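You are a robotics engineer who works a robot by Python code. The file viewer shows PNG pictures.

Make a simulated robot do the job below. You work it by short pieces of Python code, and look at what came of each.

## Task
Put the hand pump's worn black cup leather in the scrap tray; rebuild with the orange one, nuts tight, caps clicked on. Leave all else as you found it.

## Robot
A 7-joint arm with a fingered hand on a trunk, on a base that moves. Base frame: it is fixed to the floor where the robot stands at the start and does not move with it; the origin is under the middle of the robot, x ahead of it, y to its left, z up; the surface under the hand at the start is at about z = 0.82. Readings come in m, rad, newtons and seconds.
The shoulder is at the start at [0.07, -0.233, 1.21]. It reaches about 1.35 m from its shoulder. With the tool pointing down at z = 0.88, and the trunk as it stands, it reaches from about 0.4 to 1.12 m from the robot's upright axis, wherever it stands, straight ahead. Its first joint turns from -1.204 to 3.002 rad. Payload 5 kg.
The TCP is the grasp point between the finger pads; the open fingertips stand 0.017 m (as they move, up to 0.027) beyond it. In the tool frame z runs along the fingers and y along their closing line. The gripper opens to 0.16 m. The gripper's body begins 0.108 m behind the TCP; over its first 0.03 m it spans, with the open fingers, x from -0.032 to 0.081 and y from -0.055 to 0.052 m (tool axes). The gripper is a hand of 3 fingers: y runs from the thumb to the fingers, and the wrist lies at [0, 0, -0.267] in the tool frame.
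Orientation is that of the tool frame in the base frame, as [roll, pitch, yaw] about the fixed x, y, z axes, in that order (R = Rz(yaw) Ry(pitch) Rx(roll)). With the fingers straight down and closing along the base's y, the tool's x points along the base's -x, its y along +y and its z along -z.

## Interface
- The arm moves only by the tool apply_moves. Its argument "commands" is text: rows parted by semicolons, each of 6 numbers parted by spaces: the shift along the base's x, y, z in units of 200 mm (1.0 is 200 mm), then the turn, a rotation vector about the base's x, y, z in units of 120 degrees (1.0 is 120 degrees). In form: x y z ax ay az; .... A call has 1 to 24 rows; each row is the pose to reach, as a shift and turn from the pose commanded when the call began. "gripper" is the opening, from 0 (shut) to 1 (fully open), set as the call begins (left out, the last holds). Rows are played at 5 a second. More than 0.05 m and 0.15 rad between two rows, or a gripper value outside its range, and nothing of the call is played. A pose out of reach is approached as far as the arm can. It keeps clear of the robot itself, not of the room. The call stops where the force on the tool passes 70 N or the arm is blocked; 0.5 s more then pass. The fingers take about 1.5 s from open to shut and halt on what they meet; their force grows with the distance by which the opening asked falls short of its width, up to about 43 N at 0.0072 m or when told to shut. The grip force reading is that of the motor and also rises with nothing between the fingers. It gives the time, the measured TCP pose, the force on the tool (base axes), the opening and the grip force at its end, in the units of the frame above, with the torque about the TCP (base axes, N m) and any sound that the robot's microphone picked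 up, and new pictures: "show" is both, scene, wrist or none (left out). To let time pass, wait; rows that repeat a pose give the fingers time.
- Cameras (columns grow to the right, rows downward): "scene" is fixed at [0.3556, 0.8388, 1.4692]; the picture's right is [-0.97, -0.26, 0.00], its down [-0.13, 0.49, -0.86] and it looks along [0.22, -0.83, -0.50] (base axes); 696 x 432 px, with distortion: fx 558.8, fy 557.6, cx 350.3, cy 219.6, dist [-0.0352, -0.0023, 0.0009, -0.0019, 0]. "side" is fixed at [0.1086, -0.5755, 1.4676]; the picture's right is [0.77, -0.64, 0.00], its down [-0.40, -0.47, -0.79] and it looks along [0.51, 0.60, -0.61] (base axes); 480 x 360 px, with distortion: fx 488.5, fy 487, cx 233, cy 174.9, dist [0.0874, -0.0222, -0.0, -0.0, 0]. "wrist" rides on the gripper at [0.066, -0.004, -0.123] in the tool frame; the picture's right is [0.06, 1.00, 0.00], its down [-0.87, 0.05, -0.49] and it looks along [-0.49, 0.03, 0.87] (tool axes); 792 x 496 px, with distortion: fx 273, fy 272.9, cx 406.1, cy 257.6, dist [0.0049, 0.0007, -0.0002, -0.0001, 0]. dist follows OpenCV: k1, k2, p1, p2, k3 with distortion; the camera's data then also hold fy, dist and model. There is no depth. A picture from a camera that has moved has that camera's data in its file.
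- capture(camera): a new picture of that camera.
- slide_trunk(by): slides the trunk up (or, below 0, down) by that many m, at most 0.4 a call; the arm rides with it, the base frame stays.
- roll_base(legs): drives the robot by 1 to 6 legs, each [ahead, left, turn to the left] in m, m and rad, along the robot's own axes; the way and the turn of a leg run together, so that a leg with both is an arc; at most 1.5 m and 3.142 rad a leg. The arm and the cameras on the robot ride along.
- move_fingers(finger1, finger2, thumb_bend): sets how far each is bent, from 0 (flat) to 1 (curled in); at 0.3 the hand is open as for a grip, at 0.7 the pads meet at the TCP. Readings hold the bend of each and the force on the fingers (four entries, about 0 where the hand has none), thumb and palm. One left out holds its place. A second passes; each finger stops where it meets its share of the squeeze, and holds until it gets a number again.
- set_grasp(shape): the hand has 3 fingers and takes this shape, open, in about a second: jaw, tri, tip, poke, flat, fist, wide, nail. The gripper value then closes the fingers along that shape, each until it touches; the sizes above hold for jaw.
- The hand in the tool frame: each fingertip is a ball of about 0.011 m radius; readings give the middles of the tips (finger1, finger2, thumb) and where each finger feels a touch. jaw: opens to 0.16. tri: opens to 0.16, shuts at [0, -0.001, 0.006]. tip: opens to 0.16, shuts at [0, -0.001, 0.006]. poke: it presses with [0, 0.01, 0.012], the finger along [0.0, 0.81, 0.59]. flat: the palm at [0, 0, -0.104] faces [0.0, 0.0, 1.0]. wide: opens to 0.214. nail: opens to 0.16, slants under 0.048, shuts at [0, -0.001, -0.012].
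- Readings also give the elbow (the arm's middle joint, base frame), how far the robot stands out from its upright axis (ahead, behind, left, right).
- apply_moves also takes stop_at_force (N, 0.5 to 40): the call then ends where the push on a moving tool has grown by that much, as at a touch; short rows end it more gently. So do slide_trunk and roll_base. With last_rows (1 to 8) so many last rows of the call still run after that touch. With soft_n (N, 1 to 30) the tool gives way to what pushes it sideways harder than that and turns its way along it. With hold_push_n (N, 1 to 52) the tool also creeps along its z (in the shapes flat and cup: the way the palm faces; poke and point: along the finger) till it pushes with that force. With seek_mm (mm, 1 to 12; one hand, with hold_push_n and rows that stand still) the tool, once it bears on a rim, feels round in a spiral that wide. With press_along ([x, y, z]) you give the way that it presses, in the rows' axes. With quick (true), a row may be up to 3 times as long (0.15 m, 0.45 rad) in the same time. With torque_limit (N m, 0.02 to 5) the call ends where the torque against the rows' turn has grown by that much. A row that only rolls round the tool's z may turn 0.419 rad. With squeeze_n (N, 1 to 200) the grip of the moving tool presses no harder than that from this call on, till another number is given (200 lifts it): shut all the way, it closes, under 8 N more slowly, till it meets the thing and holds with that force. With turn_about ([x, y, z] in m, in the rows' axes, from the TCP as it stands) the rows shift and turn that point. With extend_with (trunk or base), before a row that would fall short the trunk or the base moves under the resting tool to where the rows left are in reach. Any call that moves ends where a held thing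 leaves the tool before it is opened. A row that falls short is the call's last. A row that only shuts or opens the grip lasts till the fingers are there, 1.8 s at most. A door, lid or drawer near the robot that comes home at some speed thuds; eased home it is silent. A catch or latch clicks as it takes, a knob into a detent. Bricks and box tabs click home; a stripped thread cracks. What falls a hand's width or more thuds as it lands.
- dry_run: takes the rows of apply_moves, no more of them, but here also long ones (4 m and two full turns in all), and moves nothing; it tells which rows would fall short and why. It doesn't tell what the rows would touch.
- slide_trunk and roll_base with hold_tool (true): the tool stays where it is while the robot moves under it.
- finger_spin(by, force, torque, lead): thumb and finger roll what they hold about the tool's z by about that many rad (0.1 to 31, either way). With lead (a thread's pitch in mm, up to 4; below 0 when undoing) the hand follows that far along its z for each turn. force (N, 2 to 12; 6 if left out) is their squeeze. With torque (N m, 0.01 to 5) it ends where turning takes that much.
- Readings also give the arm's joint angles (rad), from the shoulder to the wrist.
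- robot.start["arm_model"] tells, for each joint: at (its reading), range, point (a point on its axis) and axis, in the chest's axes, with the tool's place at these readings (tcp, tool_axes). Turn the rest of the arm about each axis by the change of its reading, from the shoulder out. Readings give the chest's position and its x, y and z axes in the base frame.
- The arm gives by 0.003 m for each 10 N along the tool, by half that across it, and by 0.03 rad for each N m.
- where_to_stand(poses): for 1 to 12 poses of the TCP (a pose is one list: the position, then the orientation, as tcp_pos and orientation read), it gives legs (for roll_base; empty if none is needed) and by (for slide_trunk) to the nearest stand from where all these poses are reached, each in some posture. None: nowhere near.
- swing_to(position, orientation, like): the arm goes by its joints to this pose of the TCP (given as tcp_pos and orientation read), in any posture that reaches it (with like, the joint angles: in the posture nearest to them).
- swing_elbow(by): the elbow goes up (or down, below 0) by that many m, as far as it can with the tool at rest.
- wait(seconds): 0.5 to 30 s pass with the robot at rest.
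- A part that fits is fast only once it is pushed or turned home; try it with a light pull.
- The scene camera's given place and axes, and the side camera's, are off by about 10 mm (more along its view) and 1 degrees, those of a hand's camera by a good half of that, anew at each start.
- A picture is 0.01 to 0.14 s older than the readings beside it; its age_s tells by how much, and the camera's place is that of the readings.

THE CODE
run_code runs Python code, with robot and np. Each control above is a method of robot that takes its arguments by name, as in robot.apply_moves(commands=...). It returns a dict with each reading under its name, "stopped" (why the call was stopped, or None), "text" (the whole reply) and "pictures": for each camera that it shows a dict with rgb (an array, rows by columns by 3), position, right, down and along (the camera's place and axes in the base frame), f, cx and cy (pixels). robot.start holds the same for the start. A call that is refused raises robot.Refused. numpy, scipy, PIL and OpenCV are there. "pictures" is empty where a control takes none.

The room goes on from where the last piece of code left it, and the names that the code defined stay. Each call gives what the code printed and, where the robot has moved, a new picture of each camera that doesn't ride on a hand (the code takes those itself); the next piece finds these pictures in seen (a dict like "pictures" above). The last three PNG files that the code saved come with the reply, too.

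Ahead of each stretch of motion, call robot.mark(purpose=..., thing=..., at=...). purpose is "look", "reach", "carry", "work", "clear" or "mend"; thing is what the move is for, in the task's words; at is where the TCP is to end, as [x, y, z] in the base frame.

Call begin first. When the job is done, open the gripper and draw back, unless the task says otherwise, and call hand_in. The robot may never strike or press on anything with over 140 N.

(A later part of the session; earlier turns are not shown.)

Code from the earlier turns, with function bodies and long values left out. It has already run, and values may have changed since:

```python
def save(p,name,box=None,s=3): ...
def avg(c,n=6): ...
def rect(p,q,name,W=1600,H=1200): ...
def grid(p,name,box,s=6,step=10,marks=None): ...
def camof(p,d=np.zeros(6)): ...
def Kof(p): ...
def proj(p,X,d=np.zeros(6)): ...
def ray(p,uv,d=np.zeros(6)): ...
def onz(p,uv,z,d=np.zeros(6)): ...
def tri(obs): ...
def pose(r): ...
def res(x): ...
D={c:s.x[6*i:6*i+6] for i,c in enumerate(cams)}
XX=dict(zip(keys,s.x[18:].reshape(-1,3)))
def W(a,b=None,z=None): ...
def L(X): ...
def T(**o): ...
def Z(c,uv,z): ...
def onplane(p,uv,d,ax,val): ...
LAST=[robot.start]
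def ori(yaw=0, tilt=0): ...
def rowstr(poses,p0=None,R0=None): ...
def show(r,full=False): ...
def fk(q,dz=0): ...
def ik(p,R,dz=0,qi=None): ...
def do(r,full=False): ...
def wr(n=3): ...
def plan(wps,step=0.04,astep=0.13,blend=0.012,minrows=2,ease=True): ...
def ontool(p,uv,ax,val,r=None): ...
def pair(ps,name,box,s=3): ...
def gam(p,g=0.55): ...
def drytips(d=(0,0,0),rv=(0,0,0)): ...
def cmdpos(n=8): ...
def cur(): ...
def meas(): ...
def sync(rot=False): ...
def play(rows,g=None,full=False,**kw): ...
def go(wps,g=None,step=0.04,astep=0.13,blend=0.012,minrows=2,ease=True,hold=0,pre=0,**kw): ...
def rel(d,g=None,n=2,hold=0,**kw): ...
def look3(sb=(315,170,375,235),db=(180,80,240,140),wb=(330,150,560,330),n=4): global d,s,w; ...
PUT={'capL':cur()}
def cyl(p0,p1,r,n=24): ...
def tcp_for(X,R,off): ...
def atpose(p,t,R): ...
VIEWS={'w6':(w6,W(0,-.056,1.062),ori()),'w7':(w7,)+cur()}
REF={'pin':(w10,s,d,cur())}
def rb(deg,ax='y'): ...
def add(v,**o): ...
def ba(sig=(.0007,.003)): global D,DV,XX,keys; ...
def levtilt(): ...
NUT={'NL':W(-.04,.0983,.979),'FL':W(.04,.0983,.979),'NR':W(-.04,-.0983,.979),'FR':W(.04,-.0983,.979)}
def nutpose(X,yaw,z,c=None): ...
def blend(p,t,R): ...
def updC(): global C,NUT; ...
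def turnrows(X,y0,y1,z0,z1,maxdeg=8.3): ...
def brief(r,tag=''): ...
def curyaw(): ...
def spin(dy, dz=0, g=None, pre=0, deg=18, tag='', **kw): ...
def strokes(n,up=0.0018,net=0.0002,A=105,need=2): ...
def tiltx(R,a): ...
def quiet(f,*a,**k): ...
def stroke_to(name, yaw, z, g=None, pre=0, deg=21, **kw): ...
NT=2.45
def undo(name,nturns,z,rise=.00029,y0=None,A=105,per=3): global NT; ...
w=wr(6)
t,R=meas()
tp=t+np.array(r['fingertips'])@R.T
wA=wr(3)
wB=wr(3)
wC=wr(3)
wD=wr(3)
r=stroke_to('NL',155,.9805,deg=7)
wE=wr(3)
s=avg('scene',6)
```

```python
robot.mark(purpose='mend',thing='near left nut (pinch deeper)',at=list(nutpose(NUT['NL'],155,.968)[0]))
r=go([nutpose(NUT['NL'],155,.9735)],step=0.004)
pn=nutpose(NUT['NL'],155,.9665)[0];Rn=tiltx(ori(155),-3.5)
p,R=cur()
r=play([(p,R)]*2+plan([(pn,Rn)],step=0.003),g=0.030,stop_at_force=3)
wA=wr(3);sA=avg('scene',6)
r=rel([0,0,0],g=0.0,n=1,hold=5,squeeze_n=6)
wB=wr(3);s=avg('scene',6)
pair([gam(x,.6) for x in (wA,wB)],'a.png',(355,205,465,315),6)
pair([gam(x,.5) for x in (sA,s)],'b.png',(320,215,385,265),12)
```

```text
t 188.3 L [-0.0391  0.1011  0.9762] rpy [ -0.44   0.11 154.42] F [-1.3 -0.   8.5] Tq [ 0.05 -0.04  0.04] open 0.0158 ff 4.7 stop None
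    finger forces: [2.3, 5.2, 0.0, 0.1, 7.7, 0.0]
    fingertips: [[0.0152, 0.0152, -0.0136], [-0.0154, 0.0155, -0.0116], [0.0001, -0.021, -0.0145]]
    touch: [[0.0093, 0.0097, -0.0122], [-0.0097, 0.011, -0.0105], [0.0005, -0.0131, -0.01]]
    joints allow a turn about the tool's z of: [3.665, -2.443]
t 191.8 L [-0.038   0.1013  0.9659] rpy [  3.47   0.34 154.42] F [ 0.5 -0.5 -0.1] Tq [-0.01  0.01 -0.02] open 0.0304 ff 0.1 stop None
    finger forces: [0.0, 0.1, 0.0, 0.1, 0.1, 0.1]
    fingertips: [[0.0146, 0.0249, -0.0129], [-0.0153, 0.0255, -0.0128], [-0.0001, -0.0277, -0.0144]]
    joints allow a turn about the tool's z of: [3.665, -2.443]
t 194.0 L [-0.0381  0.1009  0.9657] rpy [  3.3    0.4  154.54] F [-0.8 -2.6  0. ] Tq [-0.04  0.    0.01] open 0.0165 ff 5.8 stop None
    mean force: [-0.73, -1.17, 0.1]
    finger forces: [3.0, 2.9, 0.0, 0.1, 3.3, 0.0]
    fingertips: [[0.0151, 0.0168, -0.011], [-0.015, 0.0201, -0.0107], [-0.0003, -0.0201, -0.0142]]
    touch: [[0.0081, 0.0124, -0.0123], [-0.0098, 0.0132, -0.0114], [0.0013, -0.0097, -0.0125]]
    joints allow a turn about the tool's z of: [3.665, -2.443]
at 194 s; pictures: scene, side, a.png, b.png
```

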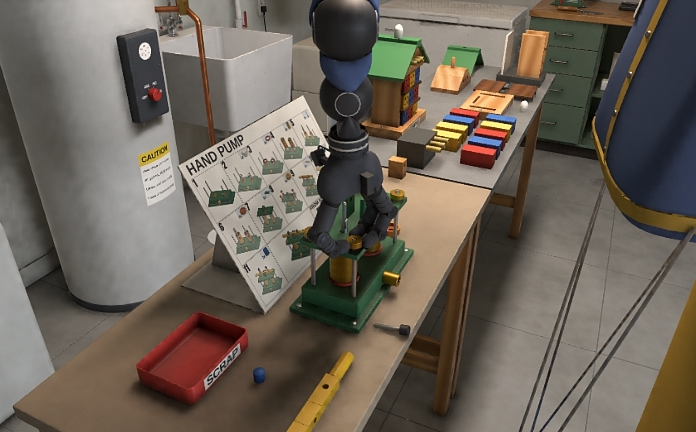

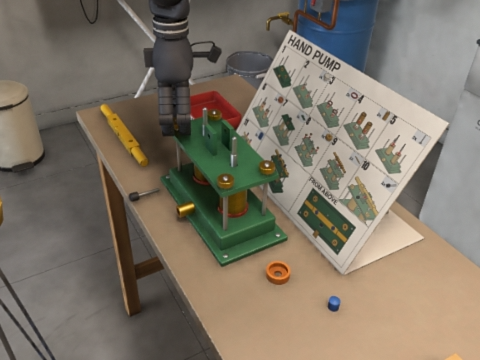

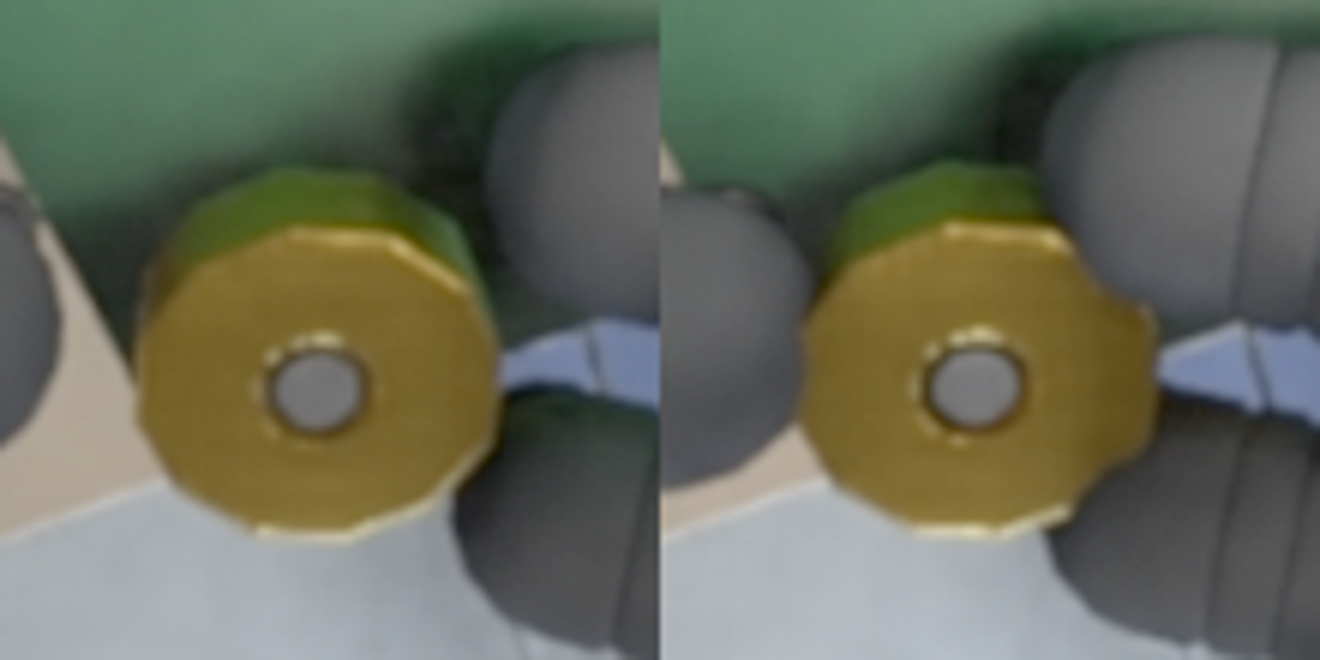

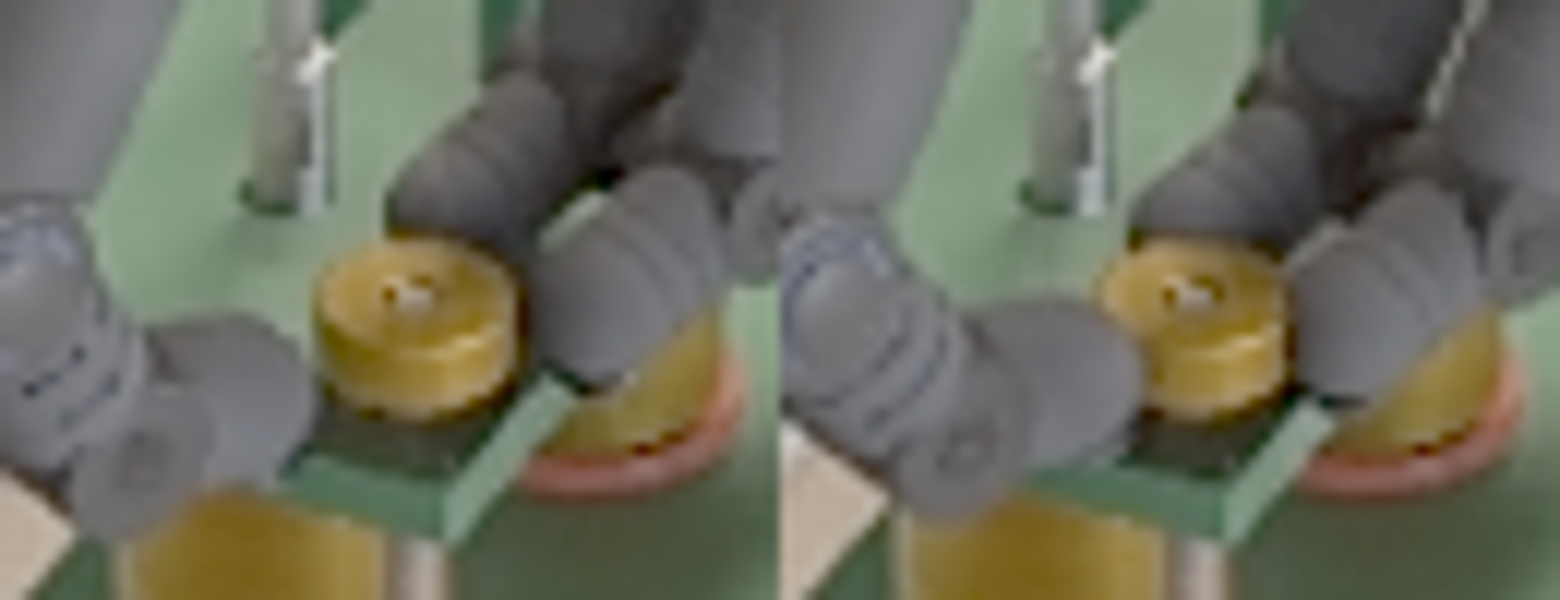

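```python
robot.mark(purpose='work',thing='near left nut (lift off the stud)',at=list(nutpose(NUT['NL'],155,.99)[0]))
r=rel([-.0002,-.0006,.007],n=3,hold=2)
wC=wr(3);s=avg('scene',6)
pair([gam(x,.6) for x in (wB,wC)],'a.png',(355,205,465,315),6)
pair([gam(x,.5) for x in (sA,s)],'b.png',(320,215,385,265),12)
```

```text
t 195.1 L [-0.0385  0.1008  0.9717] rpy [  3.36   0.29 154.37] F [-0.8  0.4 -0.2] Tq [-0.02  0.01 -0.05] open 0.0158 ff 3.7 stop None
    mean force: [-0.15, 0.11, -0.39]
    finger forces: [2.5, 2.8, 0.0, 0.0, 3.7, 0.1]
    fingertips: [[0.014, 0.0167, -0.0111], [-0.0147, 0.0195, -0.0107], [-0.0008, -0.0213, -0.0121]]
    touch: [[0.0077, 0.0104, -0.0114], [-0.0089, 0.0123, -0.0117], [0.0007, -0.0113, -0.0123]]
    joints allow a turn about the tool's z of: [3.665, -2.443]
at 195 s; pictures: scene, side, a.png, b.png
```

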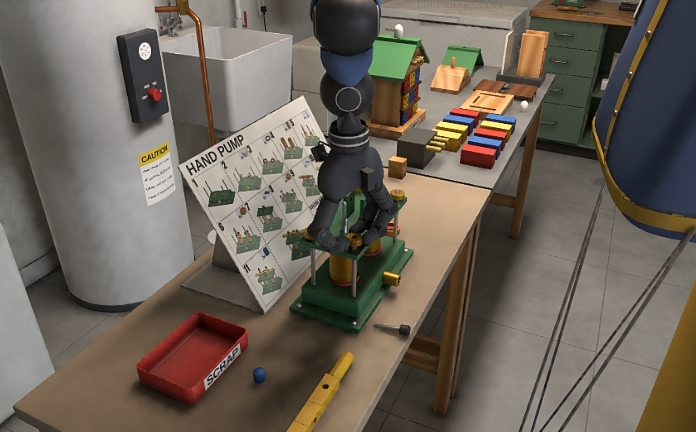

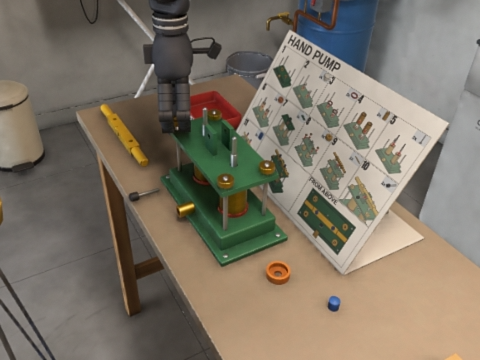

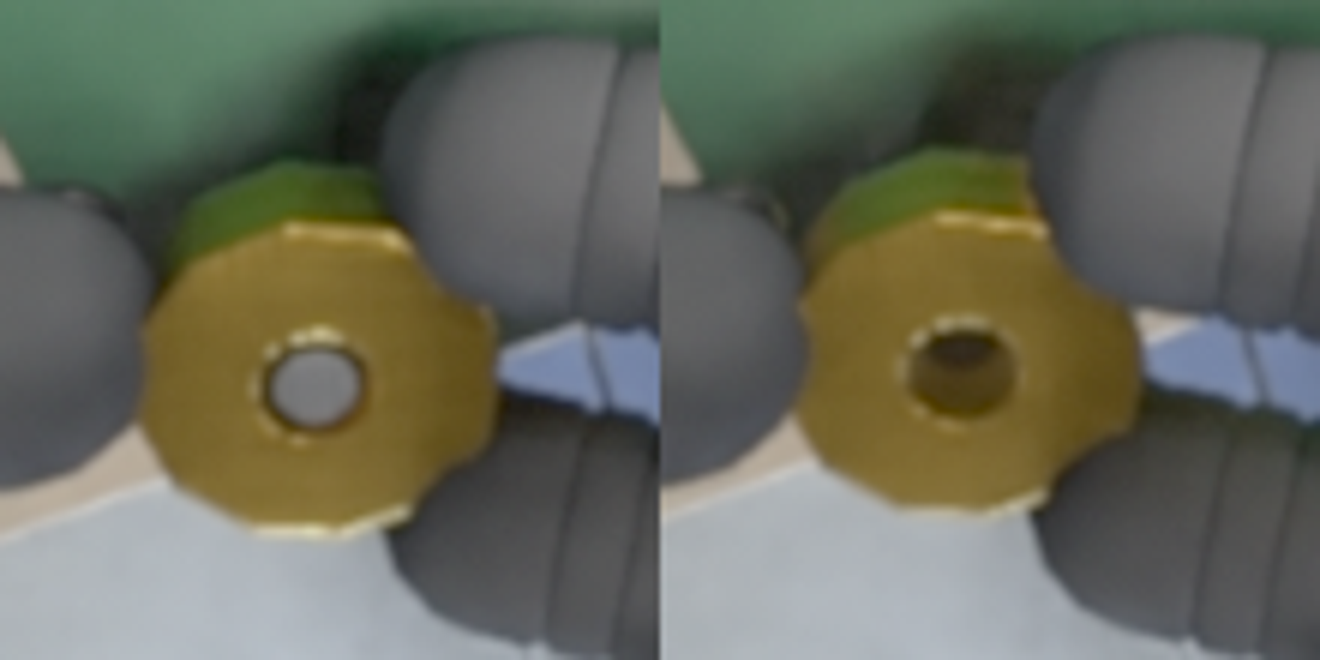

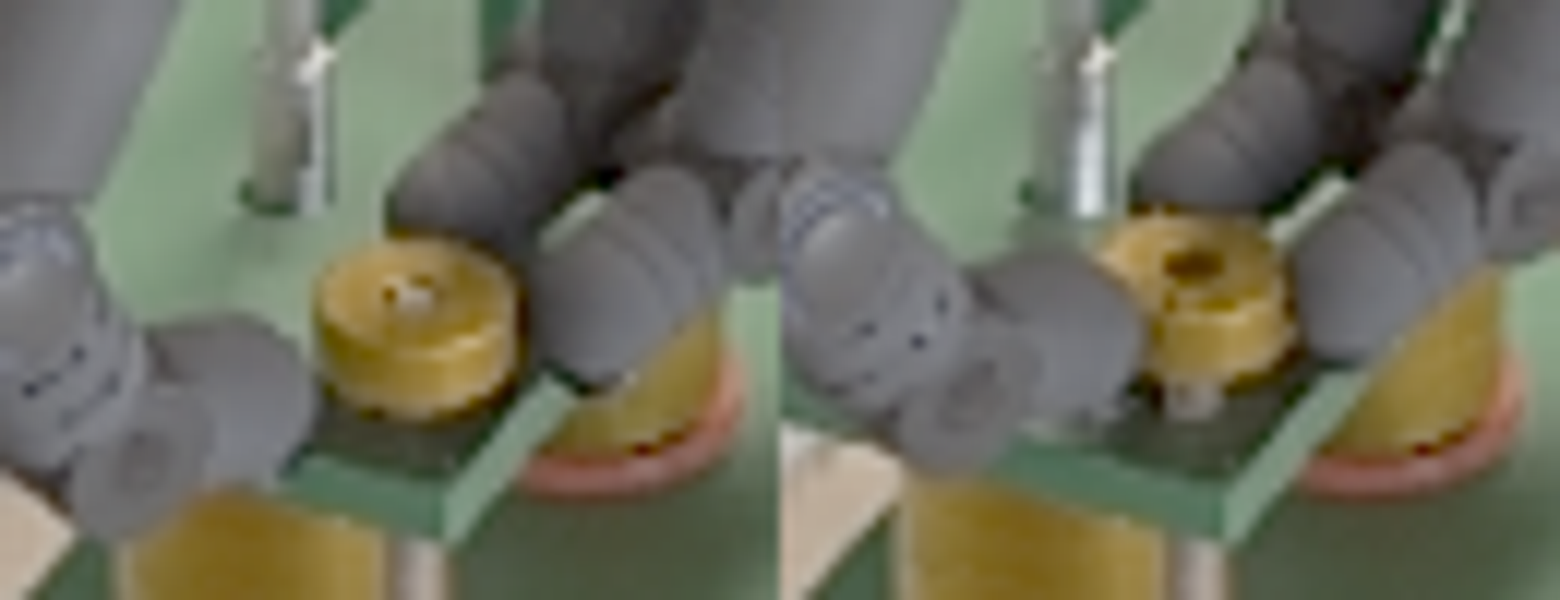

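```python
NPUT={'NL':W(-.03,.40,.826),'FL':W(.035,.40,.826),'NR':W(-.085,-.215,.826),'FR':W(.04,-.39,.826)}
robot.mark(purpose='carry',thing='near left nut',at=list(NPUT['NL']))
r=rel([0,0,.016],n=3)
wD=wr(3);ok=not r['stopped'] and min(r['finger forces'][i] for i in(0,1,4))>.8
if ok:
    r=go([(W(-.04,.13,1.0),tiltx(ori(157),-3)),(W(-.033,.30,.96),tiltx(ori(165),-1)),nutpose(NPUT['NL'],170,.88),nutpose(NPUT['NL'],170,.827)],step=0.028,blend=0.012)
    wE=wr(3)
    if not r['stopped']: r=rel([0,0,-.008],n=6,stop_at_force=2)
    wF=wr(3)
    pair([gam(x,.6) for x in (wC,wD,wE,wF)],'a.png',(355,205,465,315),3.6)
```

```text
t 196.2 L [-0.0393  0.0996  0.9902] rpy [  3.36   0.29 154.37] F [-0.5  0.4  0.1] Tq [-0.01 -0.03  0.  ] open 0.0158 ff 4.5 stop None
    finger forces: [2.3, 2.9, 0.0, 0.0, 3.5, 0.0]
    fingertips: [[0.014, 0.0167, -0.0111], [-0.0147, 0.0195, -0.0107], [-0.0008, -0.0213, -0.0121]]
    touch: [[0.0075, 0.0111, -0.0113], [-0.0088, 0.013, -0.012], [0.0012, -0.0118, -0.0129]]
    joints allow a turn about the tool's z of: [3.665, -2.443]
t 200.2 L [-0.0293  0.401   0.8264] rpy [ -0.15   0.23 169.38] F [-1.   0.2 -0.1] Tq [ 0.02 -0.04 -0.04] open 0.0159 ff 3.7 stop None
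    finger forces: [2.4, 2.9, 0.0, 0.1, 3.7, 0.0]
    fingertips: [[0.0148, 0.0169, -0.0112], [-0.0149, 0.0187, -0.0122], [-0.0008, -0.0196, -0.014]]
    touch: [[0.0081, 0.0112, -0.0119], [-0.009, 0.013, -0.0125], [0.0012, -0.01, -0.0131]]
    joints allow a turn about the tool's z of: [4.189, -1.92]
t 202.3 L [-0.0293  0.4035  0.8193] rpy [ -0.15   0.23 169.38] F [0.7 0.3 0.9] Tq [-0.03  0.03 -0.01] open 0.0162 ff 3.8 stop stopped in row 6: the force on the tool changed by as much as was asked; the commanded pose now lies on the row's line, as far along as the tool got
    finger forces: [2.7, 2.9, 0.1, 0.0, 4.1, 0.1]
    fingertips: [[0.0151, 0.0166, -0.0119], [-0.0149, 0.0187, -0.0122], [-0.0008, -0.0196, -0.014]]
    touch: [[0.0086, 0.0107, -0.0112], [-0.0097, 0.0131, -0.0121], [0.001, -0.0113, -0.0144]]
    joints allow a turn about the tool's z of: [4.363, -1.92]
    stopped in row 6: the force on the tool changed by as much as was asked; the commanded pose now lies on the row's line, as far along as the tool got
    cmd [-0.0292  0.4024  0.8192]
at 202 s; pictures: scene, side, a.png
```

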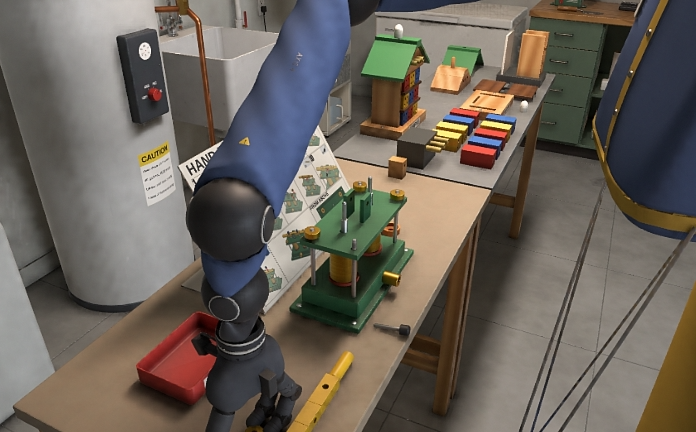

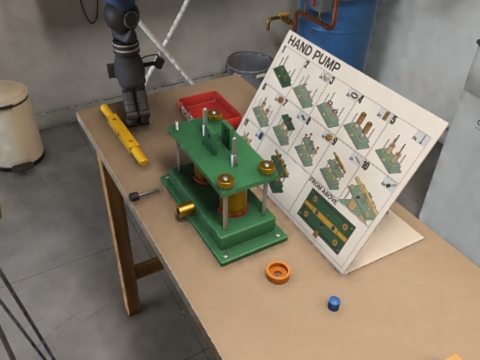

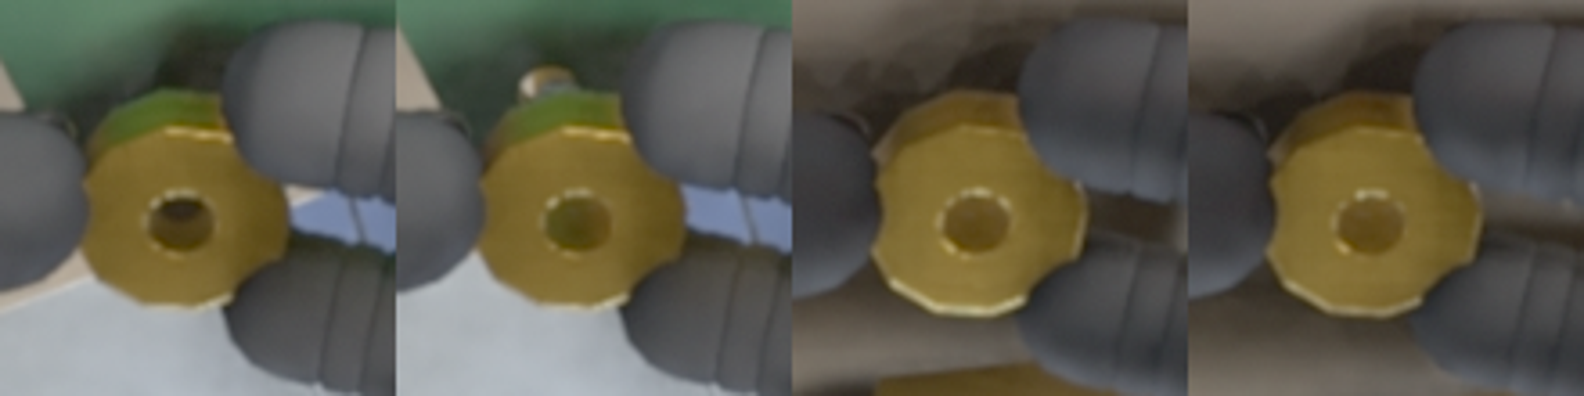

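```python
PUT['NL']=cur()
robot.mark(purpose='clear',thing='near left nut',at=list(NPUT['NL']+[0,0,.07]))
p,R=cur()
r=play([(p+[0,0,.0005],R)]*3+plan([(p+[0,0,.07],R)],step=0.025),g=0.036)
wNL=wr(3);REF['NL']=(wNL,cur());save(gam(wNL,.7),'b.png',(300,100,520,320),4)
CN=np.array([-.0005,.0025,0])
robot.mark(purpose='reach',thing='far left nut',at=list(nutpose(NUT['FL'],-15,.9858)[0]))
r=do(robot.set_grasp(shape='tip'))
r=go([(W(-.01,.33,1.0),ori(120)),(W(.02,.22,1.05),ori(50)),nutpose(NUT['FL'],-5,1.05),nutpose(NUT['FL'],-13,1.03),nutpose(NUT['FL'],-13,1.008)],g=0.032,step=0.04,astep=0.145,blend=0.008)
w=wr(5);VIEWS['w32']=(w,)+cur();wc=blend(*VIEWS['w32'])
grid(gam(wc,.8),'a.png',(200,30,560,330),4,marks=proj(wc,np.r_[cyl(NUT['FL'],NUT['FL']-[0,0,.012],.0135),[XX[k] for k in ['NL','NR','FL','FR','ckL','ckR','plNL']]],D['wrist']))
```

```text
t 206.0 L [-0.0286  0.4026  0.8881] rpy [ -0.15   0.23 169.38] F [ 0.6  0.  -0.5] Tq [-0.01 -0.    0.04] open 0.0374 ff 0.0 stop None
    finger forces: [0.0, 0.0, 0.1, 0.0, 0.0, 0.0]
    fingertips: [[0.0151, 0.0293, -0.0125], [-0.0156, 0.0296, -0.0116], [-0.0001, -0.0298, -0.0133]]
    joints allow a turn about the tool's z of: [4.189, -1.92]
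t 206.9 L [-0.0286  0.4028  0.8878] rpy [ -0.15   0.23 169.38] F [-0.4 -1.   0.7] Tq [0.01 0.01 0.01] open 0.1584 ff 0.0 stop None
    finger forces: [0.1, 0.0, 0.1, 0.0, 0.1, 0.0]
    fingertips: [[0.015, 0.0892, 0.0064], [-0.0151, 0.0888, 0.0072], [-0.0002, -0.091, 0.0045]]
t 212.7 L [0.0407 0.0969 1.0183] rpy [  0.03   0.46 -13.12] F [ 0.4 -0.1  0.2] Tq [ 0.    0.03 -0.02] open 0.0331 ff 0.1 stop None
    finger forces: [0.0, 0.1, 0.1, 0.0, 0.1, 0.0]
    fingertips: [[0.0143, 0.0262, 0.0058], [-0.0148, 0.0259, 0.0061], [-0.0004, -0.0281, 0.0051]]
    joints allow a turn about the tool's z of: [0.873, -5.236]
t 213.5 L [0.0397 0.0959 1.0052] rpy [  0.03   0.46 -13.12] F [-0.1  0.7 -0.6] Tq [0.02 0.02 0.03] open 0.0331 ff 0.0 stop None
    finger forces: [0.0, 0.0, 0.1, 0.1, 0.1, 0.0]
    fingertips: [[0.0143, 0.0262, 0.0058], [-0.0148, 0.0259, 0.0061], [-0.0004, -0.0281, 0.0051]]
    joints allow a turn about the tool's z of: [0.873, -5.236]
at 213 s; pictures: scene, side, b.png, a.png
```

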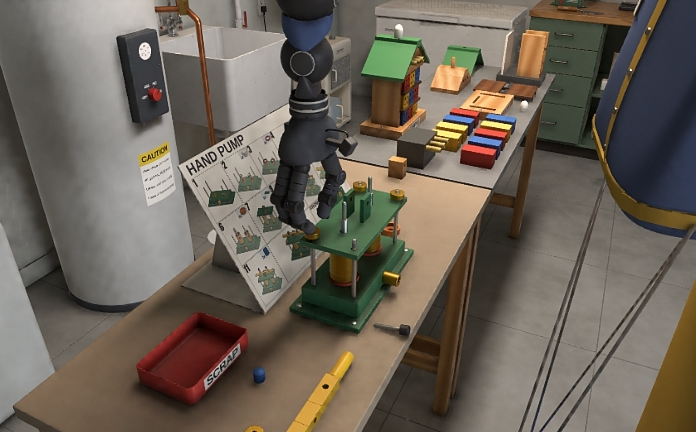

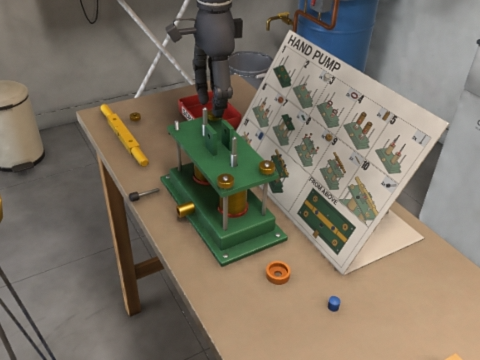

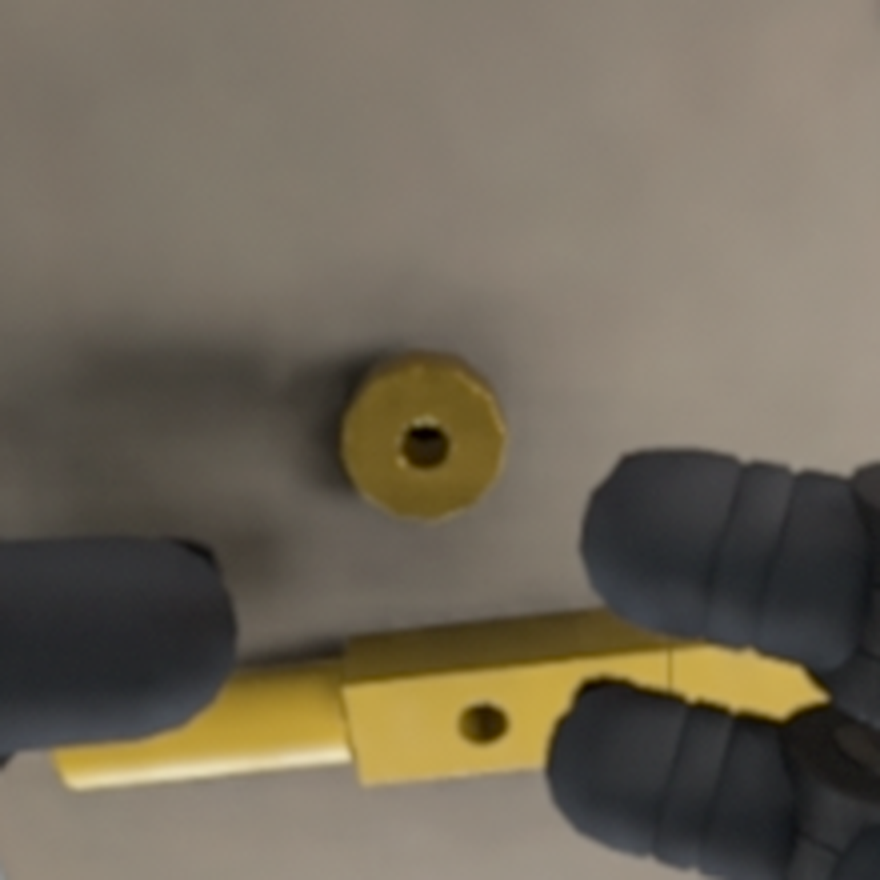

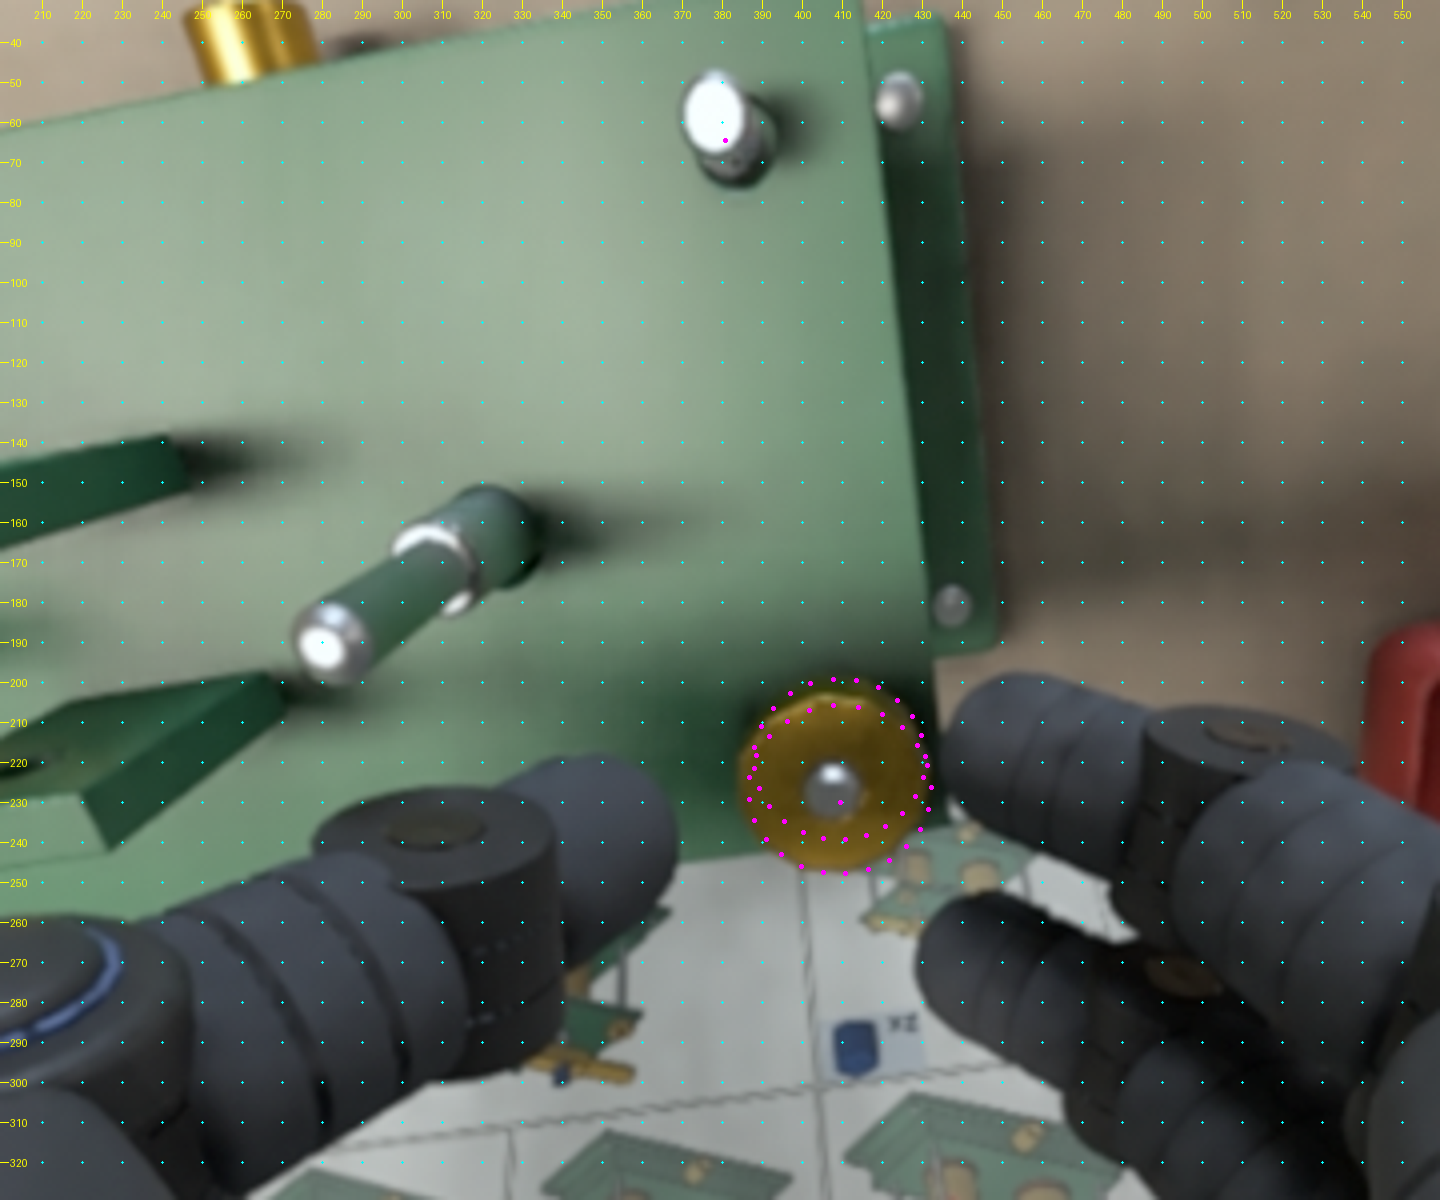

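```python
import inspect
pw=wr(4);ps=avg('scene',4);pd=avg('side',4)
save(pw,'w.png',None,1.6);save(ps,'s.png',None,2);save(pd,'d.png',None,2.5)
brief(LAST[0]); print(NT, curyaw())
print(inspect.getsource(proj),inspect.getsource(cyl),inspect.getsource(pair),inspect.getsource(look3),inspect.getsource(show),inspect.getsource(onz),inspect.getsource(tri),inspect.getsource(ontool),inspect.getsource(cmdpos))
```

```text
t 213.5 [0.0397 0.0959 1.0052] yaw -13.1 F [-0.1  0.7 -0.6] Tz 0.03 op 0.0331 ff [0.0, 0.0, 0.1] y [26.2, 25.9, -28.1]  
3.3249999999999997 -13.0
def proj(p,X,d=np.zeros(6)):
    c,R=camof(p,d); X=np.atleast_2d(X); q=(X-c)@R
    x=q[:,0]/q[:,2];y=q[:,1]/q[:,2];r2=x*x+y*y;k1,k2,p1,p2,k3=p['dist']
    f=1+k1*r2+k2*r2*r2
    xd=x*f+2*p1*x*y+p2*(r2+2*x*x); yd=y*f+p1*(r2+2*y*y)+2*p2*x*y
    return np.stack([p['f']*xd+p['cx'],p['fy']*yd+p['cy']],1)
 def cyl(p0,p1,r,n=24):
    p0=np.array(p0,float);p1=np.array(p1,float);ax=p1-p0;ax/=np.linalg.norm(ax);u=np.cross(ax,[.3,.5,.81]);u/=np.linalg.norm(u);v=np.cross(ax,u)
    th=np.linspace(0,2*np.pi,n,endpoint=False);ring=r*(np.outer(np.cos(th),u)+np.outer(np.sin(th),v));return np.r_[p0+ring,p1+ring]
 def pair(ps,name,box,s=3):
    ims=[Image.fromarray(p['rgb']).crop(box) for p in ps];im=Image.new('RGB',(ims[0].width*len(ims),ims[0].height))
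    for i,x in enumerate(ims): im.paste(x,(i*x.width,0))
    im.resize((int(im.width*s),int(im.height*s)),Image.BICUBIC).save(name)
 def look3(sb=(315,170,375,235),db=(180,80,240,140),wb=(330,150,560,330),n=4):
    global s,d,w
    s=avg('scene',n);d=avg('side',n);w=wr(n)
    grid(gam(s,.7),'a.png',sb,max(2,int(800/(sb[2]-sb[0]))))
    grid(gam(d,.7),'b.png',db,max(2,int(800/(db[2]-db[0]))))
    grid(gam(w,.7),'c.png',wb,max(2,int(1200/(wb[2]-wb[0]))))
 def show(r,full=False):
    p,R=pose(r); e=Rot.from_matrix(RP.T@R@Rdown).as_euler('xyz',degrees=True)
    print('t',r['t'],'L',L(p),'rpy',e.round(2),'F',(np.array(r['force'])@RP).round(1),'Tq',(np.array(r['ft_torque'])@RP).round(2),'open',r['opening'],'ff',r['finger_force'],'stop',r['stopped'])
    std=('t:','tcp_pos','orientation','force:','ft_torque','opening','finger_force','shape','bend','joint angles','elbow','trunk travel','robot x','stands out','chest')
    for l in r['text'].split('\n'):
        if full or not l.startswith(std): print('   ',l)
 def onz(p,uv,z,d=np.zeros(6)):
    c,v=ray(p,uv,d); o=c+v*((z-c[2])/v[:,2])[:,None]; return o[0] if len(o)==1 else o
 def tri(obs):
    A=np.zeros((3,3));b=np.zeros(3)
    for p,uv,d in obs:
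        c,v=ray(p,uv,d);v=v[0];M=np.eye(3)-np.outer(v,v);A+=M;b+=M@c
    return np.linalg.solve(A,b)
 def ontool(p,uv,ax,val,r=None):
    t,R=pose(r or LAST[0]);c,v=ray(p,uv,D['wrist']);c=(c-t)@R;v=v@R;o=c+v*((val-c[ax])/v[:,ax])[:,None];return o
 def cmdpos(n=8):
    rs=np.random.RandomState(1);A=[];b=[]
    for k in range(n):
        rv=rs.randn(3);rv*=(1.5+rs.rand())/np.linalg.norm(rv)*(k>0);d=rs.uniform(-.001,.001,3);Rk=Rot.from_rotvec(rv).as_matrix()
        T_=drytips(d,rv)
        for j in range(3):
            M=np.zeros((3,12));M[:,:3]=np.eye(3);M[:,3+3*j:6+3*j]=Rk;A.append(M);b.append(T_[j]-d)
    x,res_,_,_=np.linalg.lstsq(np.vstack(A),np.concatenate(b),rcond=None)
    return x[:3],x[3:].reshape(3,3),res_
at 213 s; pictures: w.png, s.png, d.png
```

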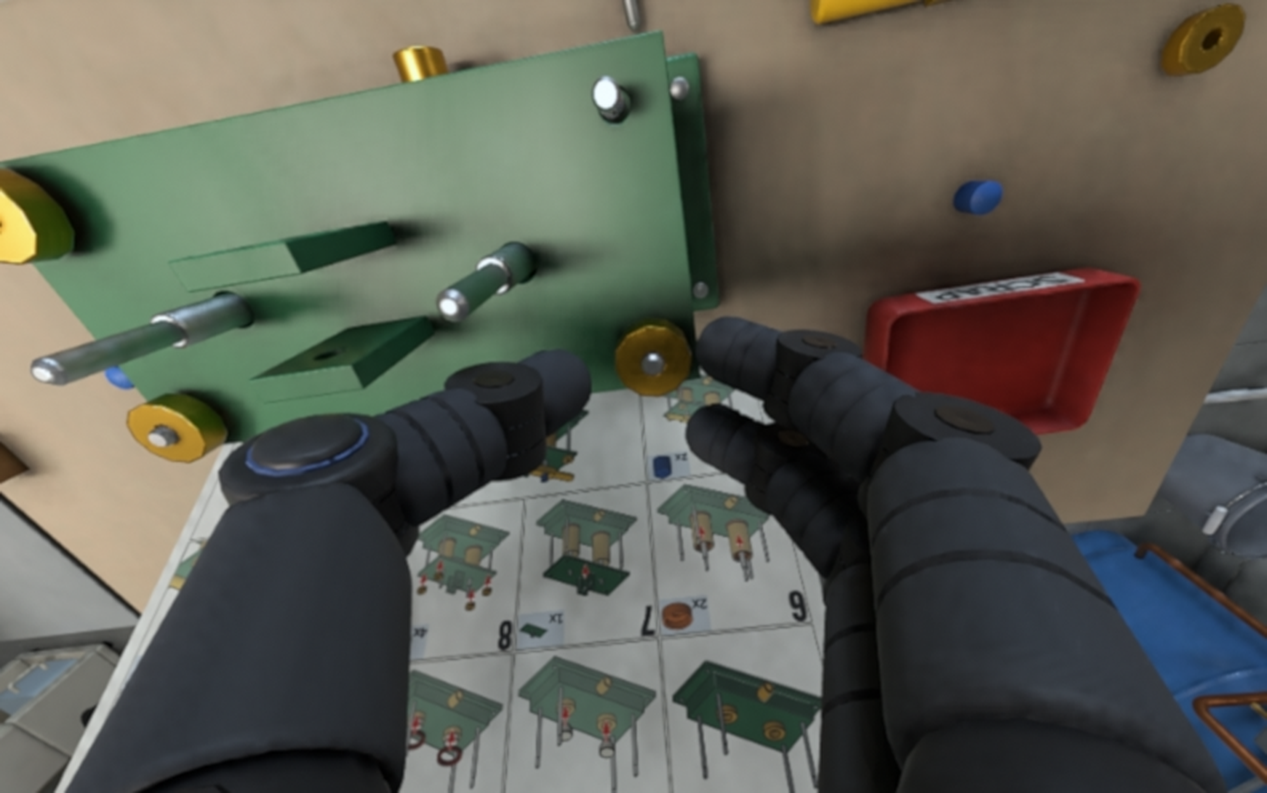

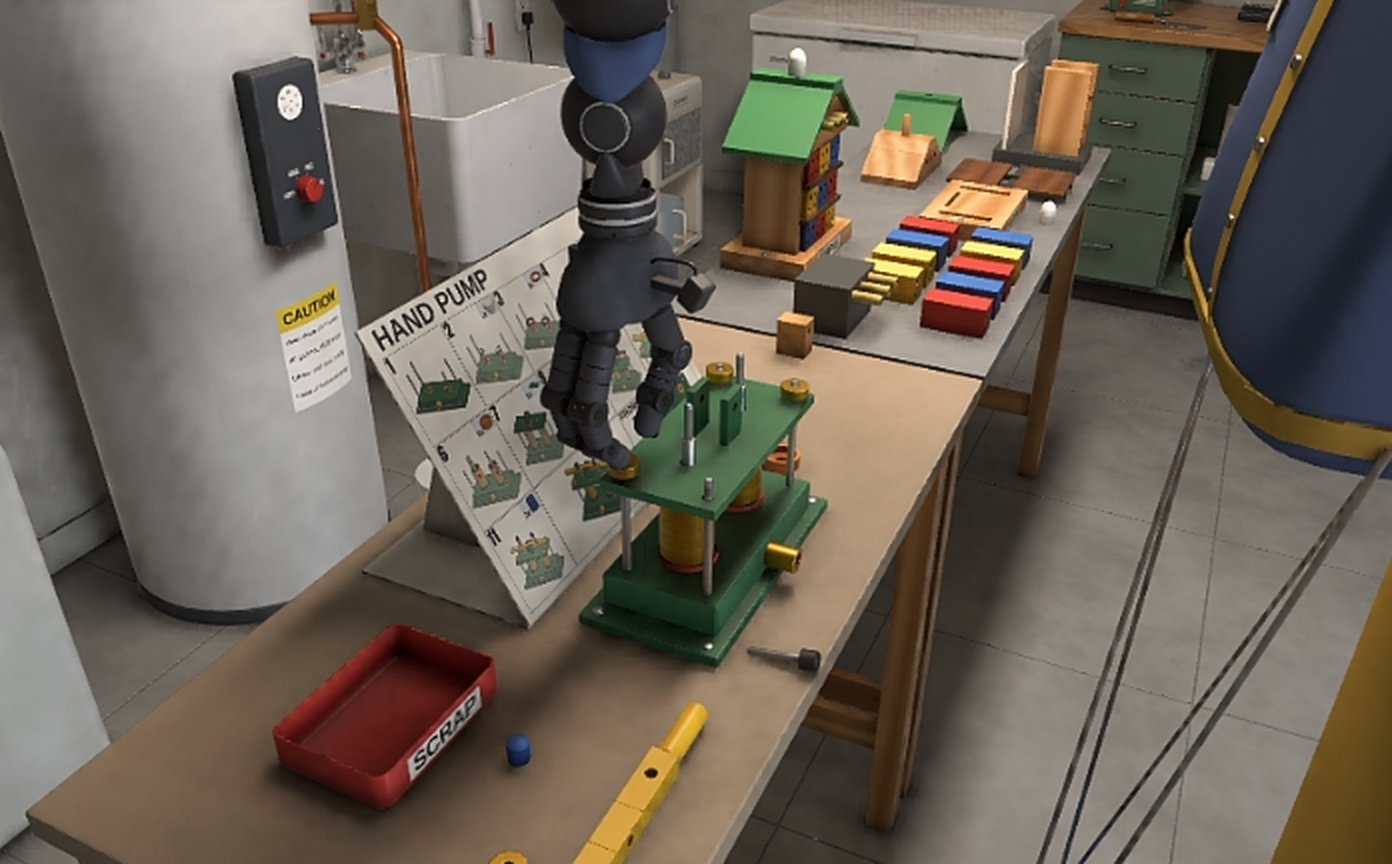

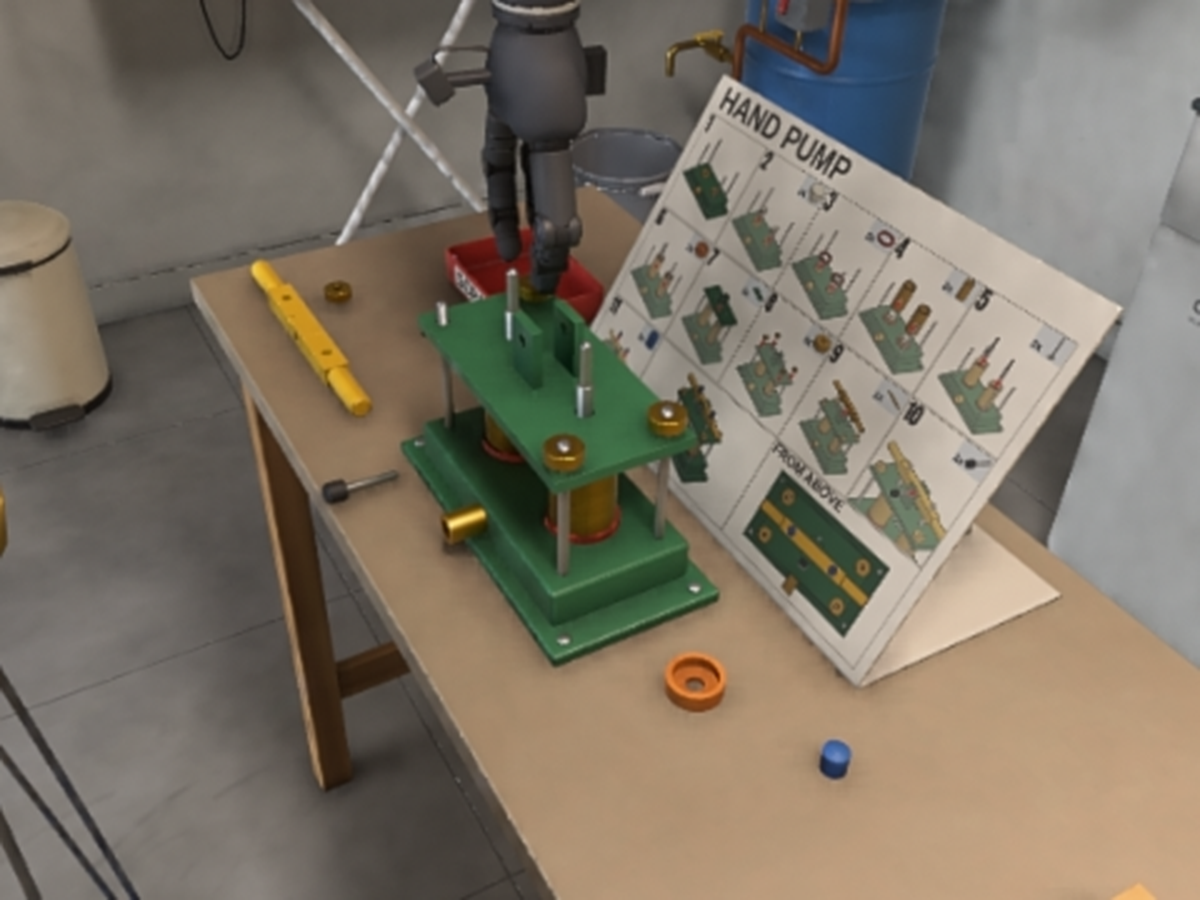

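```python
robot.mark(purpose='reach',thing='far left nut',at=[float(x) for x in nutpose(NUT['FL'],-15,.9860)[0]])
r=go([nutpose(NUT['FL'],-15,.9862)],step=.012,stop_at_force=6); brief(r)
w0=wr(4); s0=avg('scene',4)
grid(gam(w0,.7),'a.png',(330,170,500,310),6)
```

```text
t 214.9 L [0.0382 0.0973 0.9848] rpy [  0.03   0.34 -15.24] F [-0.9 -0.2 -0.5] Tq [ 0.01 -0.01  0.  ] open 0.0331 ff 0.0 stop None
    finger forces: [0.0, 0.0, 0.0, 0.0, 0.1, 0.0]
    fingertips: [[0.0143, 0.0262, 0.0058], [-0.0148, 0.0259, 0.0061], [-0.0004, -0.0281, 0.0051]]
    joints allow a turn about the tool's z of: [0.873, -5.411]
 t 214.9 [0.0382 0.0973 0.9848] yaw -15.2 F [-0.9 -0.2 -0.5] Tz 0.0 op 0.0331 ff [0.0, 0.0, 0.1] y [26.2, 25.9, -28.1]
at 215 s; pictures: scene, side, a.png
```

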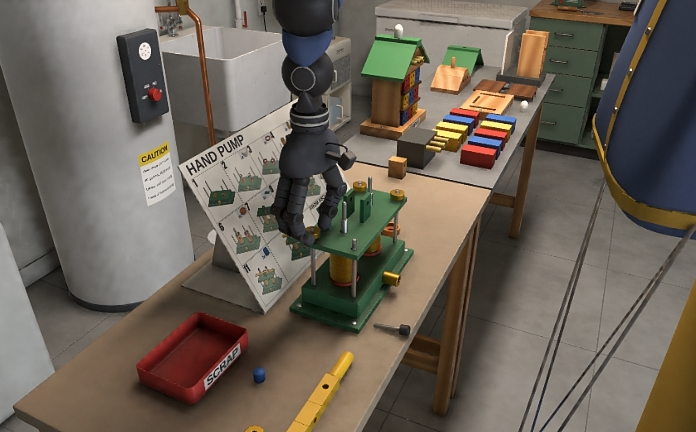

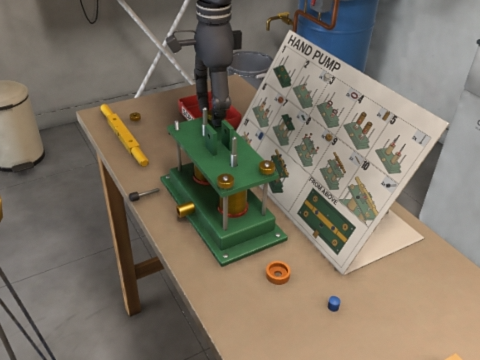

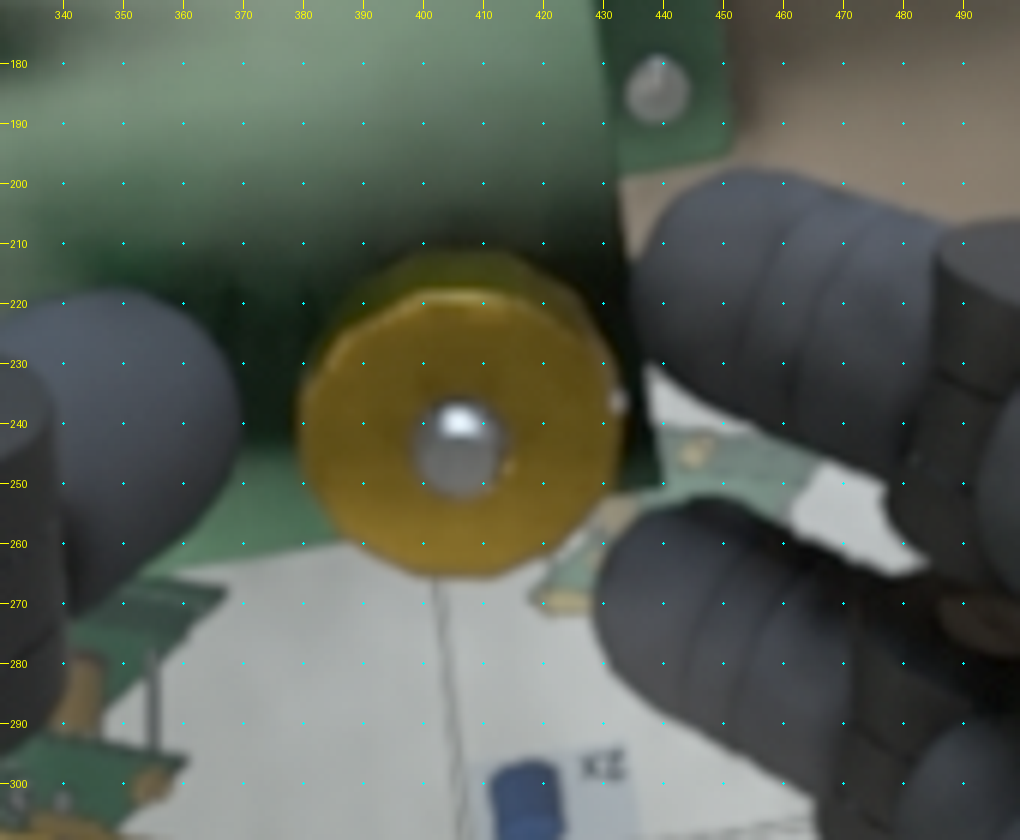

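```python
robot.mark(purpose='work',thing='far left nut',at=[float(x) for x in nutpose(NUT['FL'],90,.9860)[0]])
NT=0;HS=[s0]
r=stroke_to('FL',90,.9862,g=0.012,pre=4,squeeze_n=14,deg=15); brief(r); NT+=105/360
w1=wr(4); s1=avg('scene',4)
pair([gam(w0,.7),gam(w1,.7)],'a.png',(350,190,470,300),6)
```

```text
t 218.8 [0.0432 0.0999 0.9859] yaw 90.1 F [ 0.1  4.8 -1.7] Tz 0.0 op 0.0187 ff [6.0, 7.3, 10.3] y [17.9, 17.9, -18.7]
at 219 s; pictures: scene, side, a.png
```

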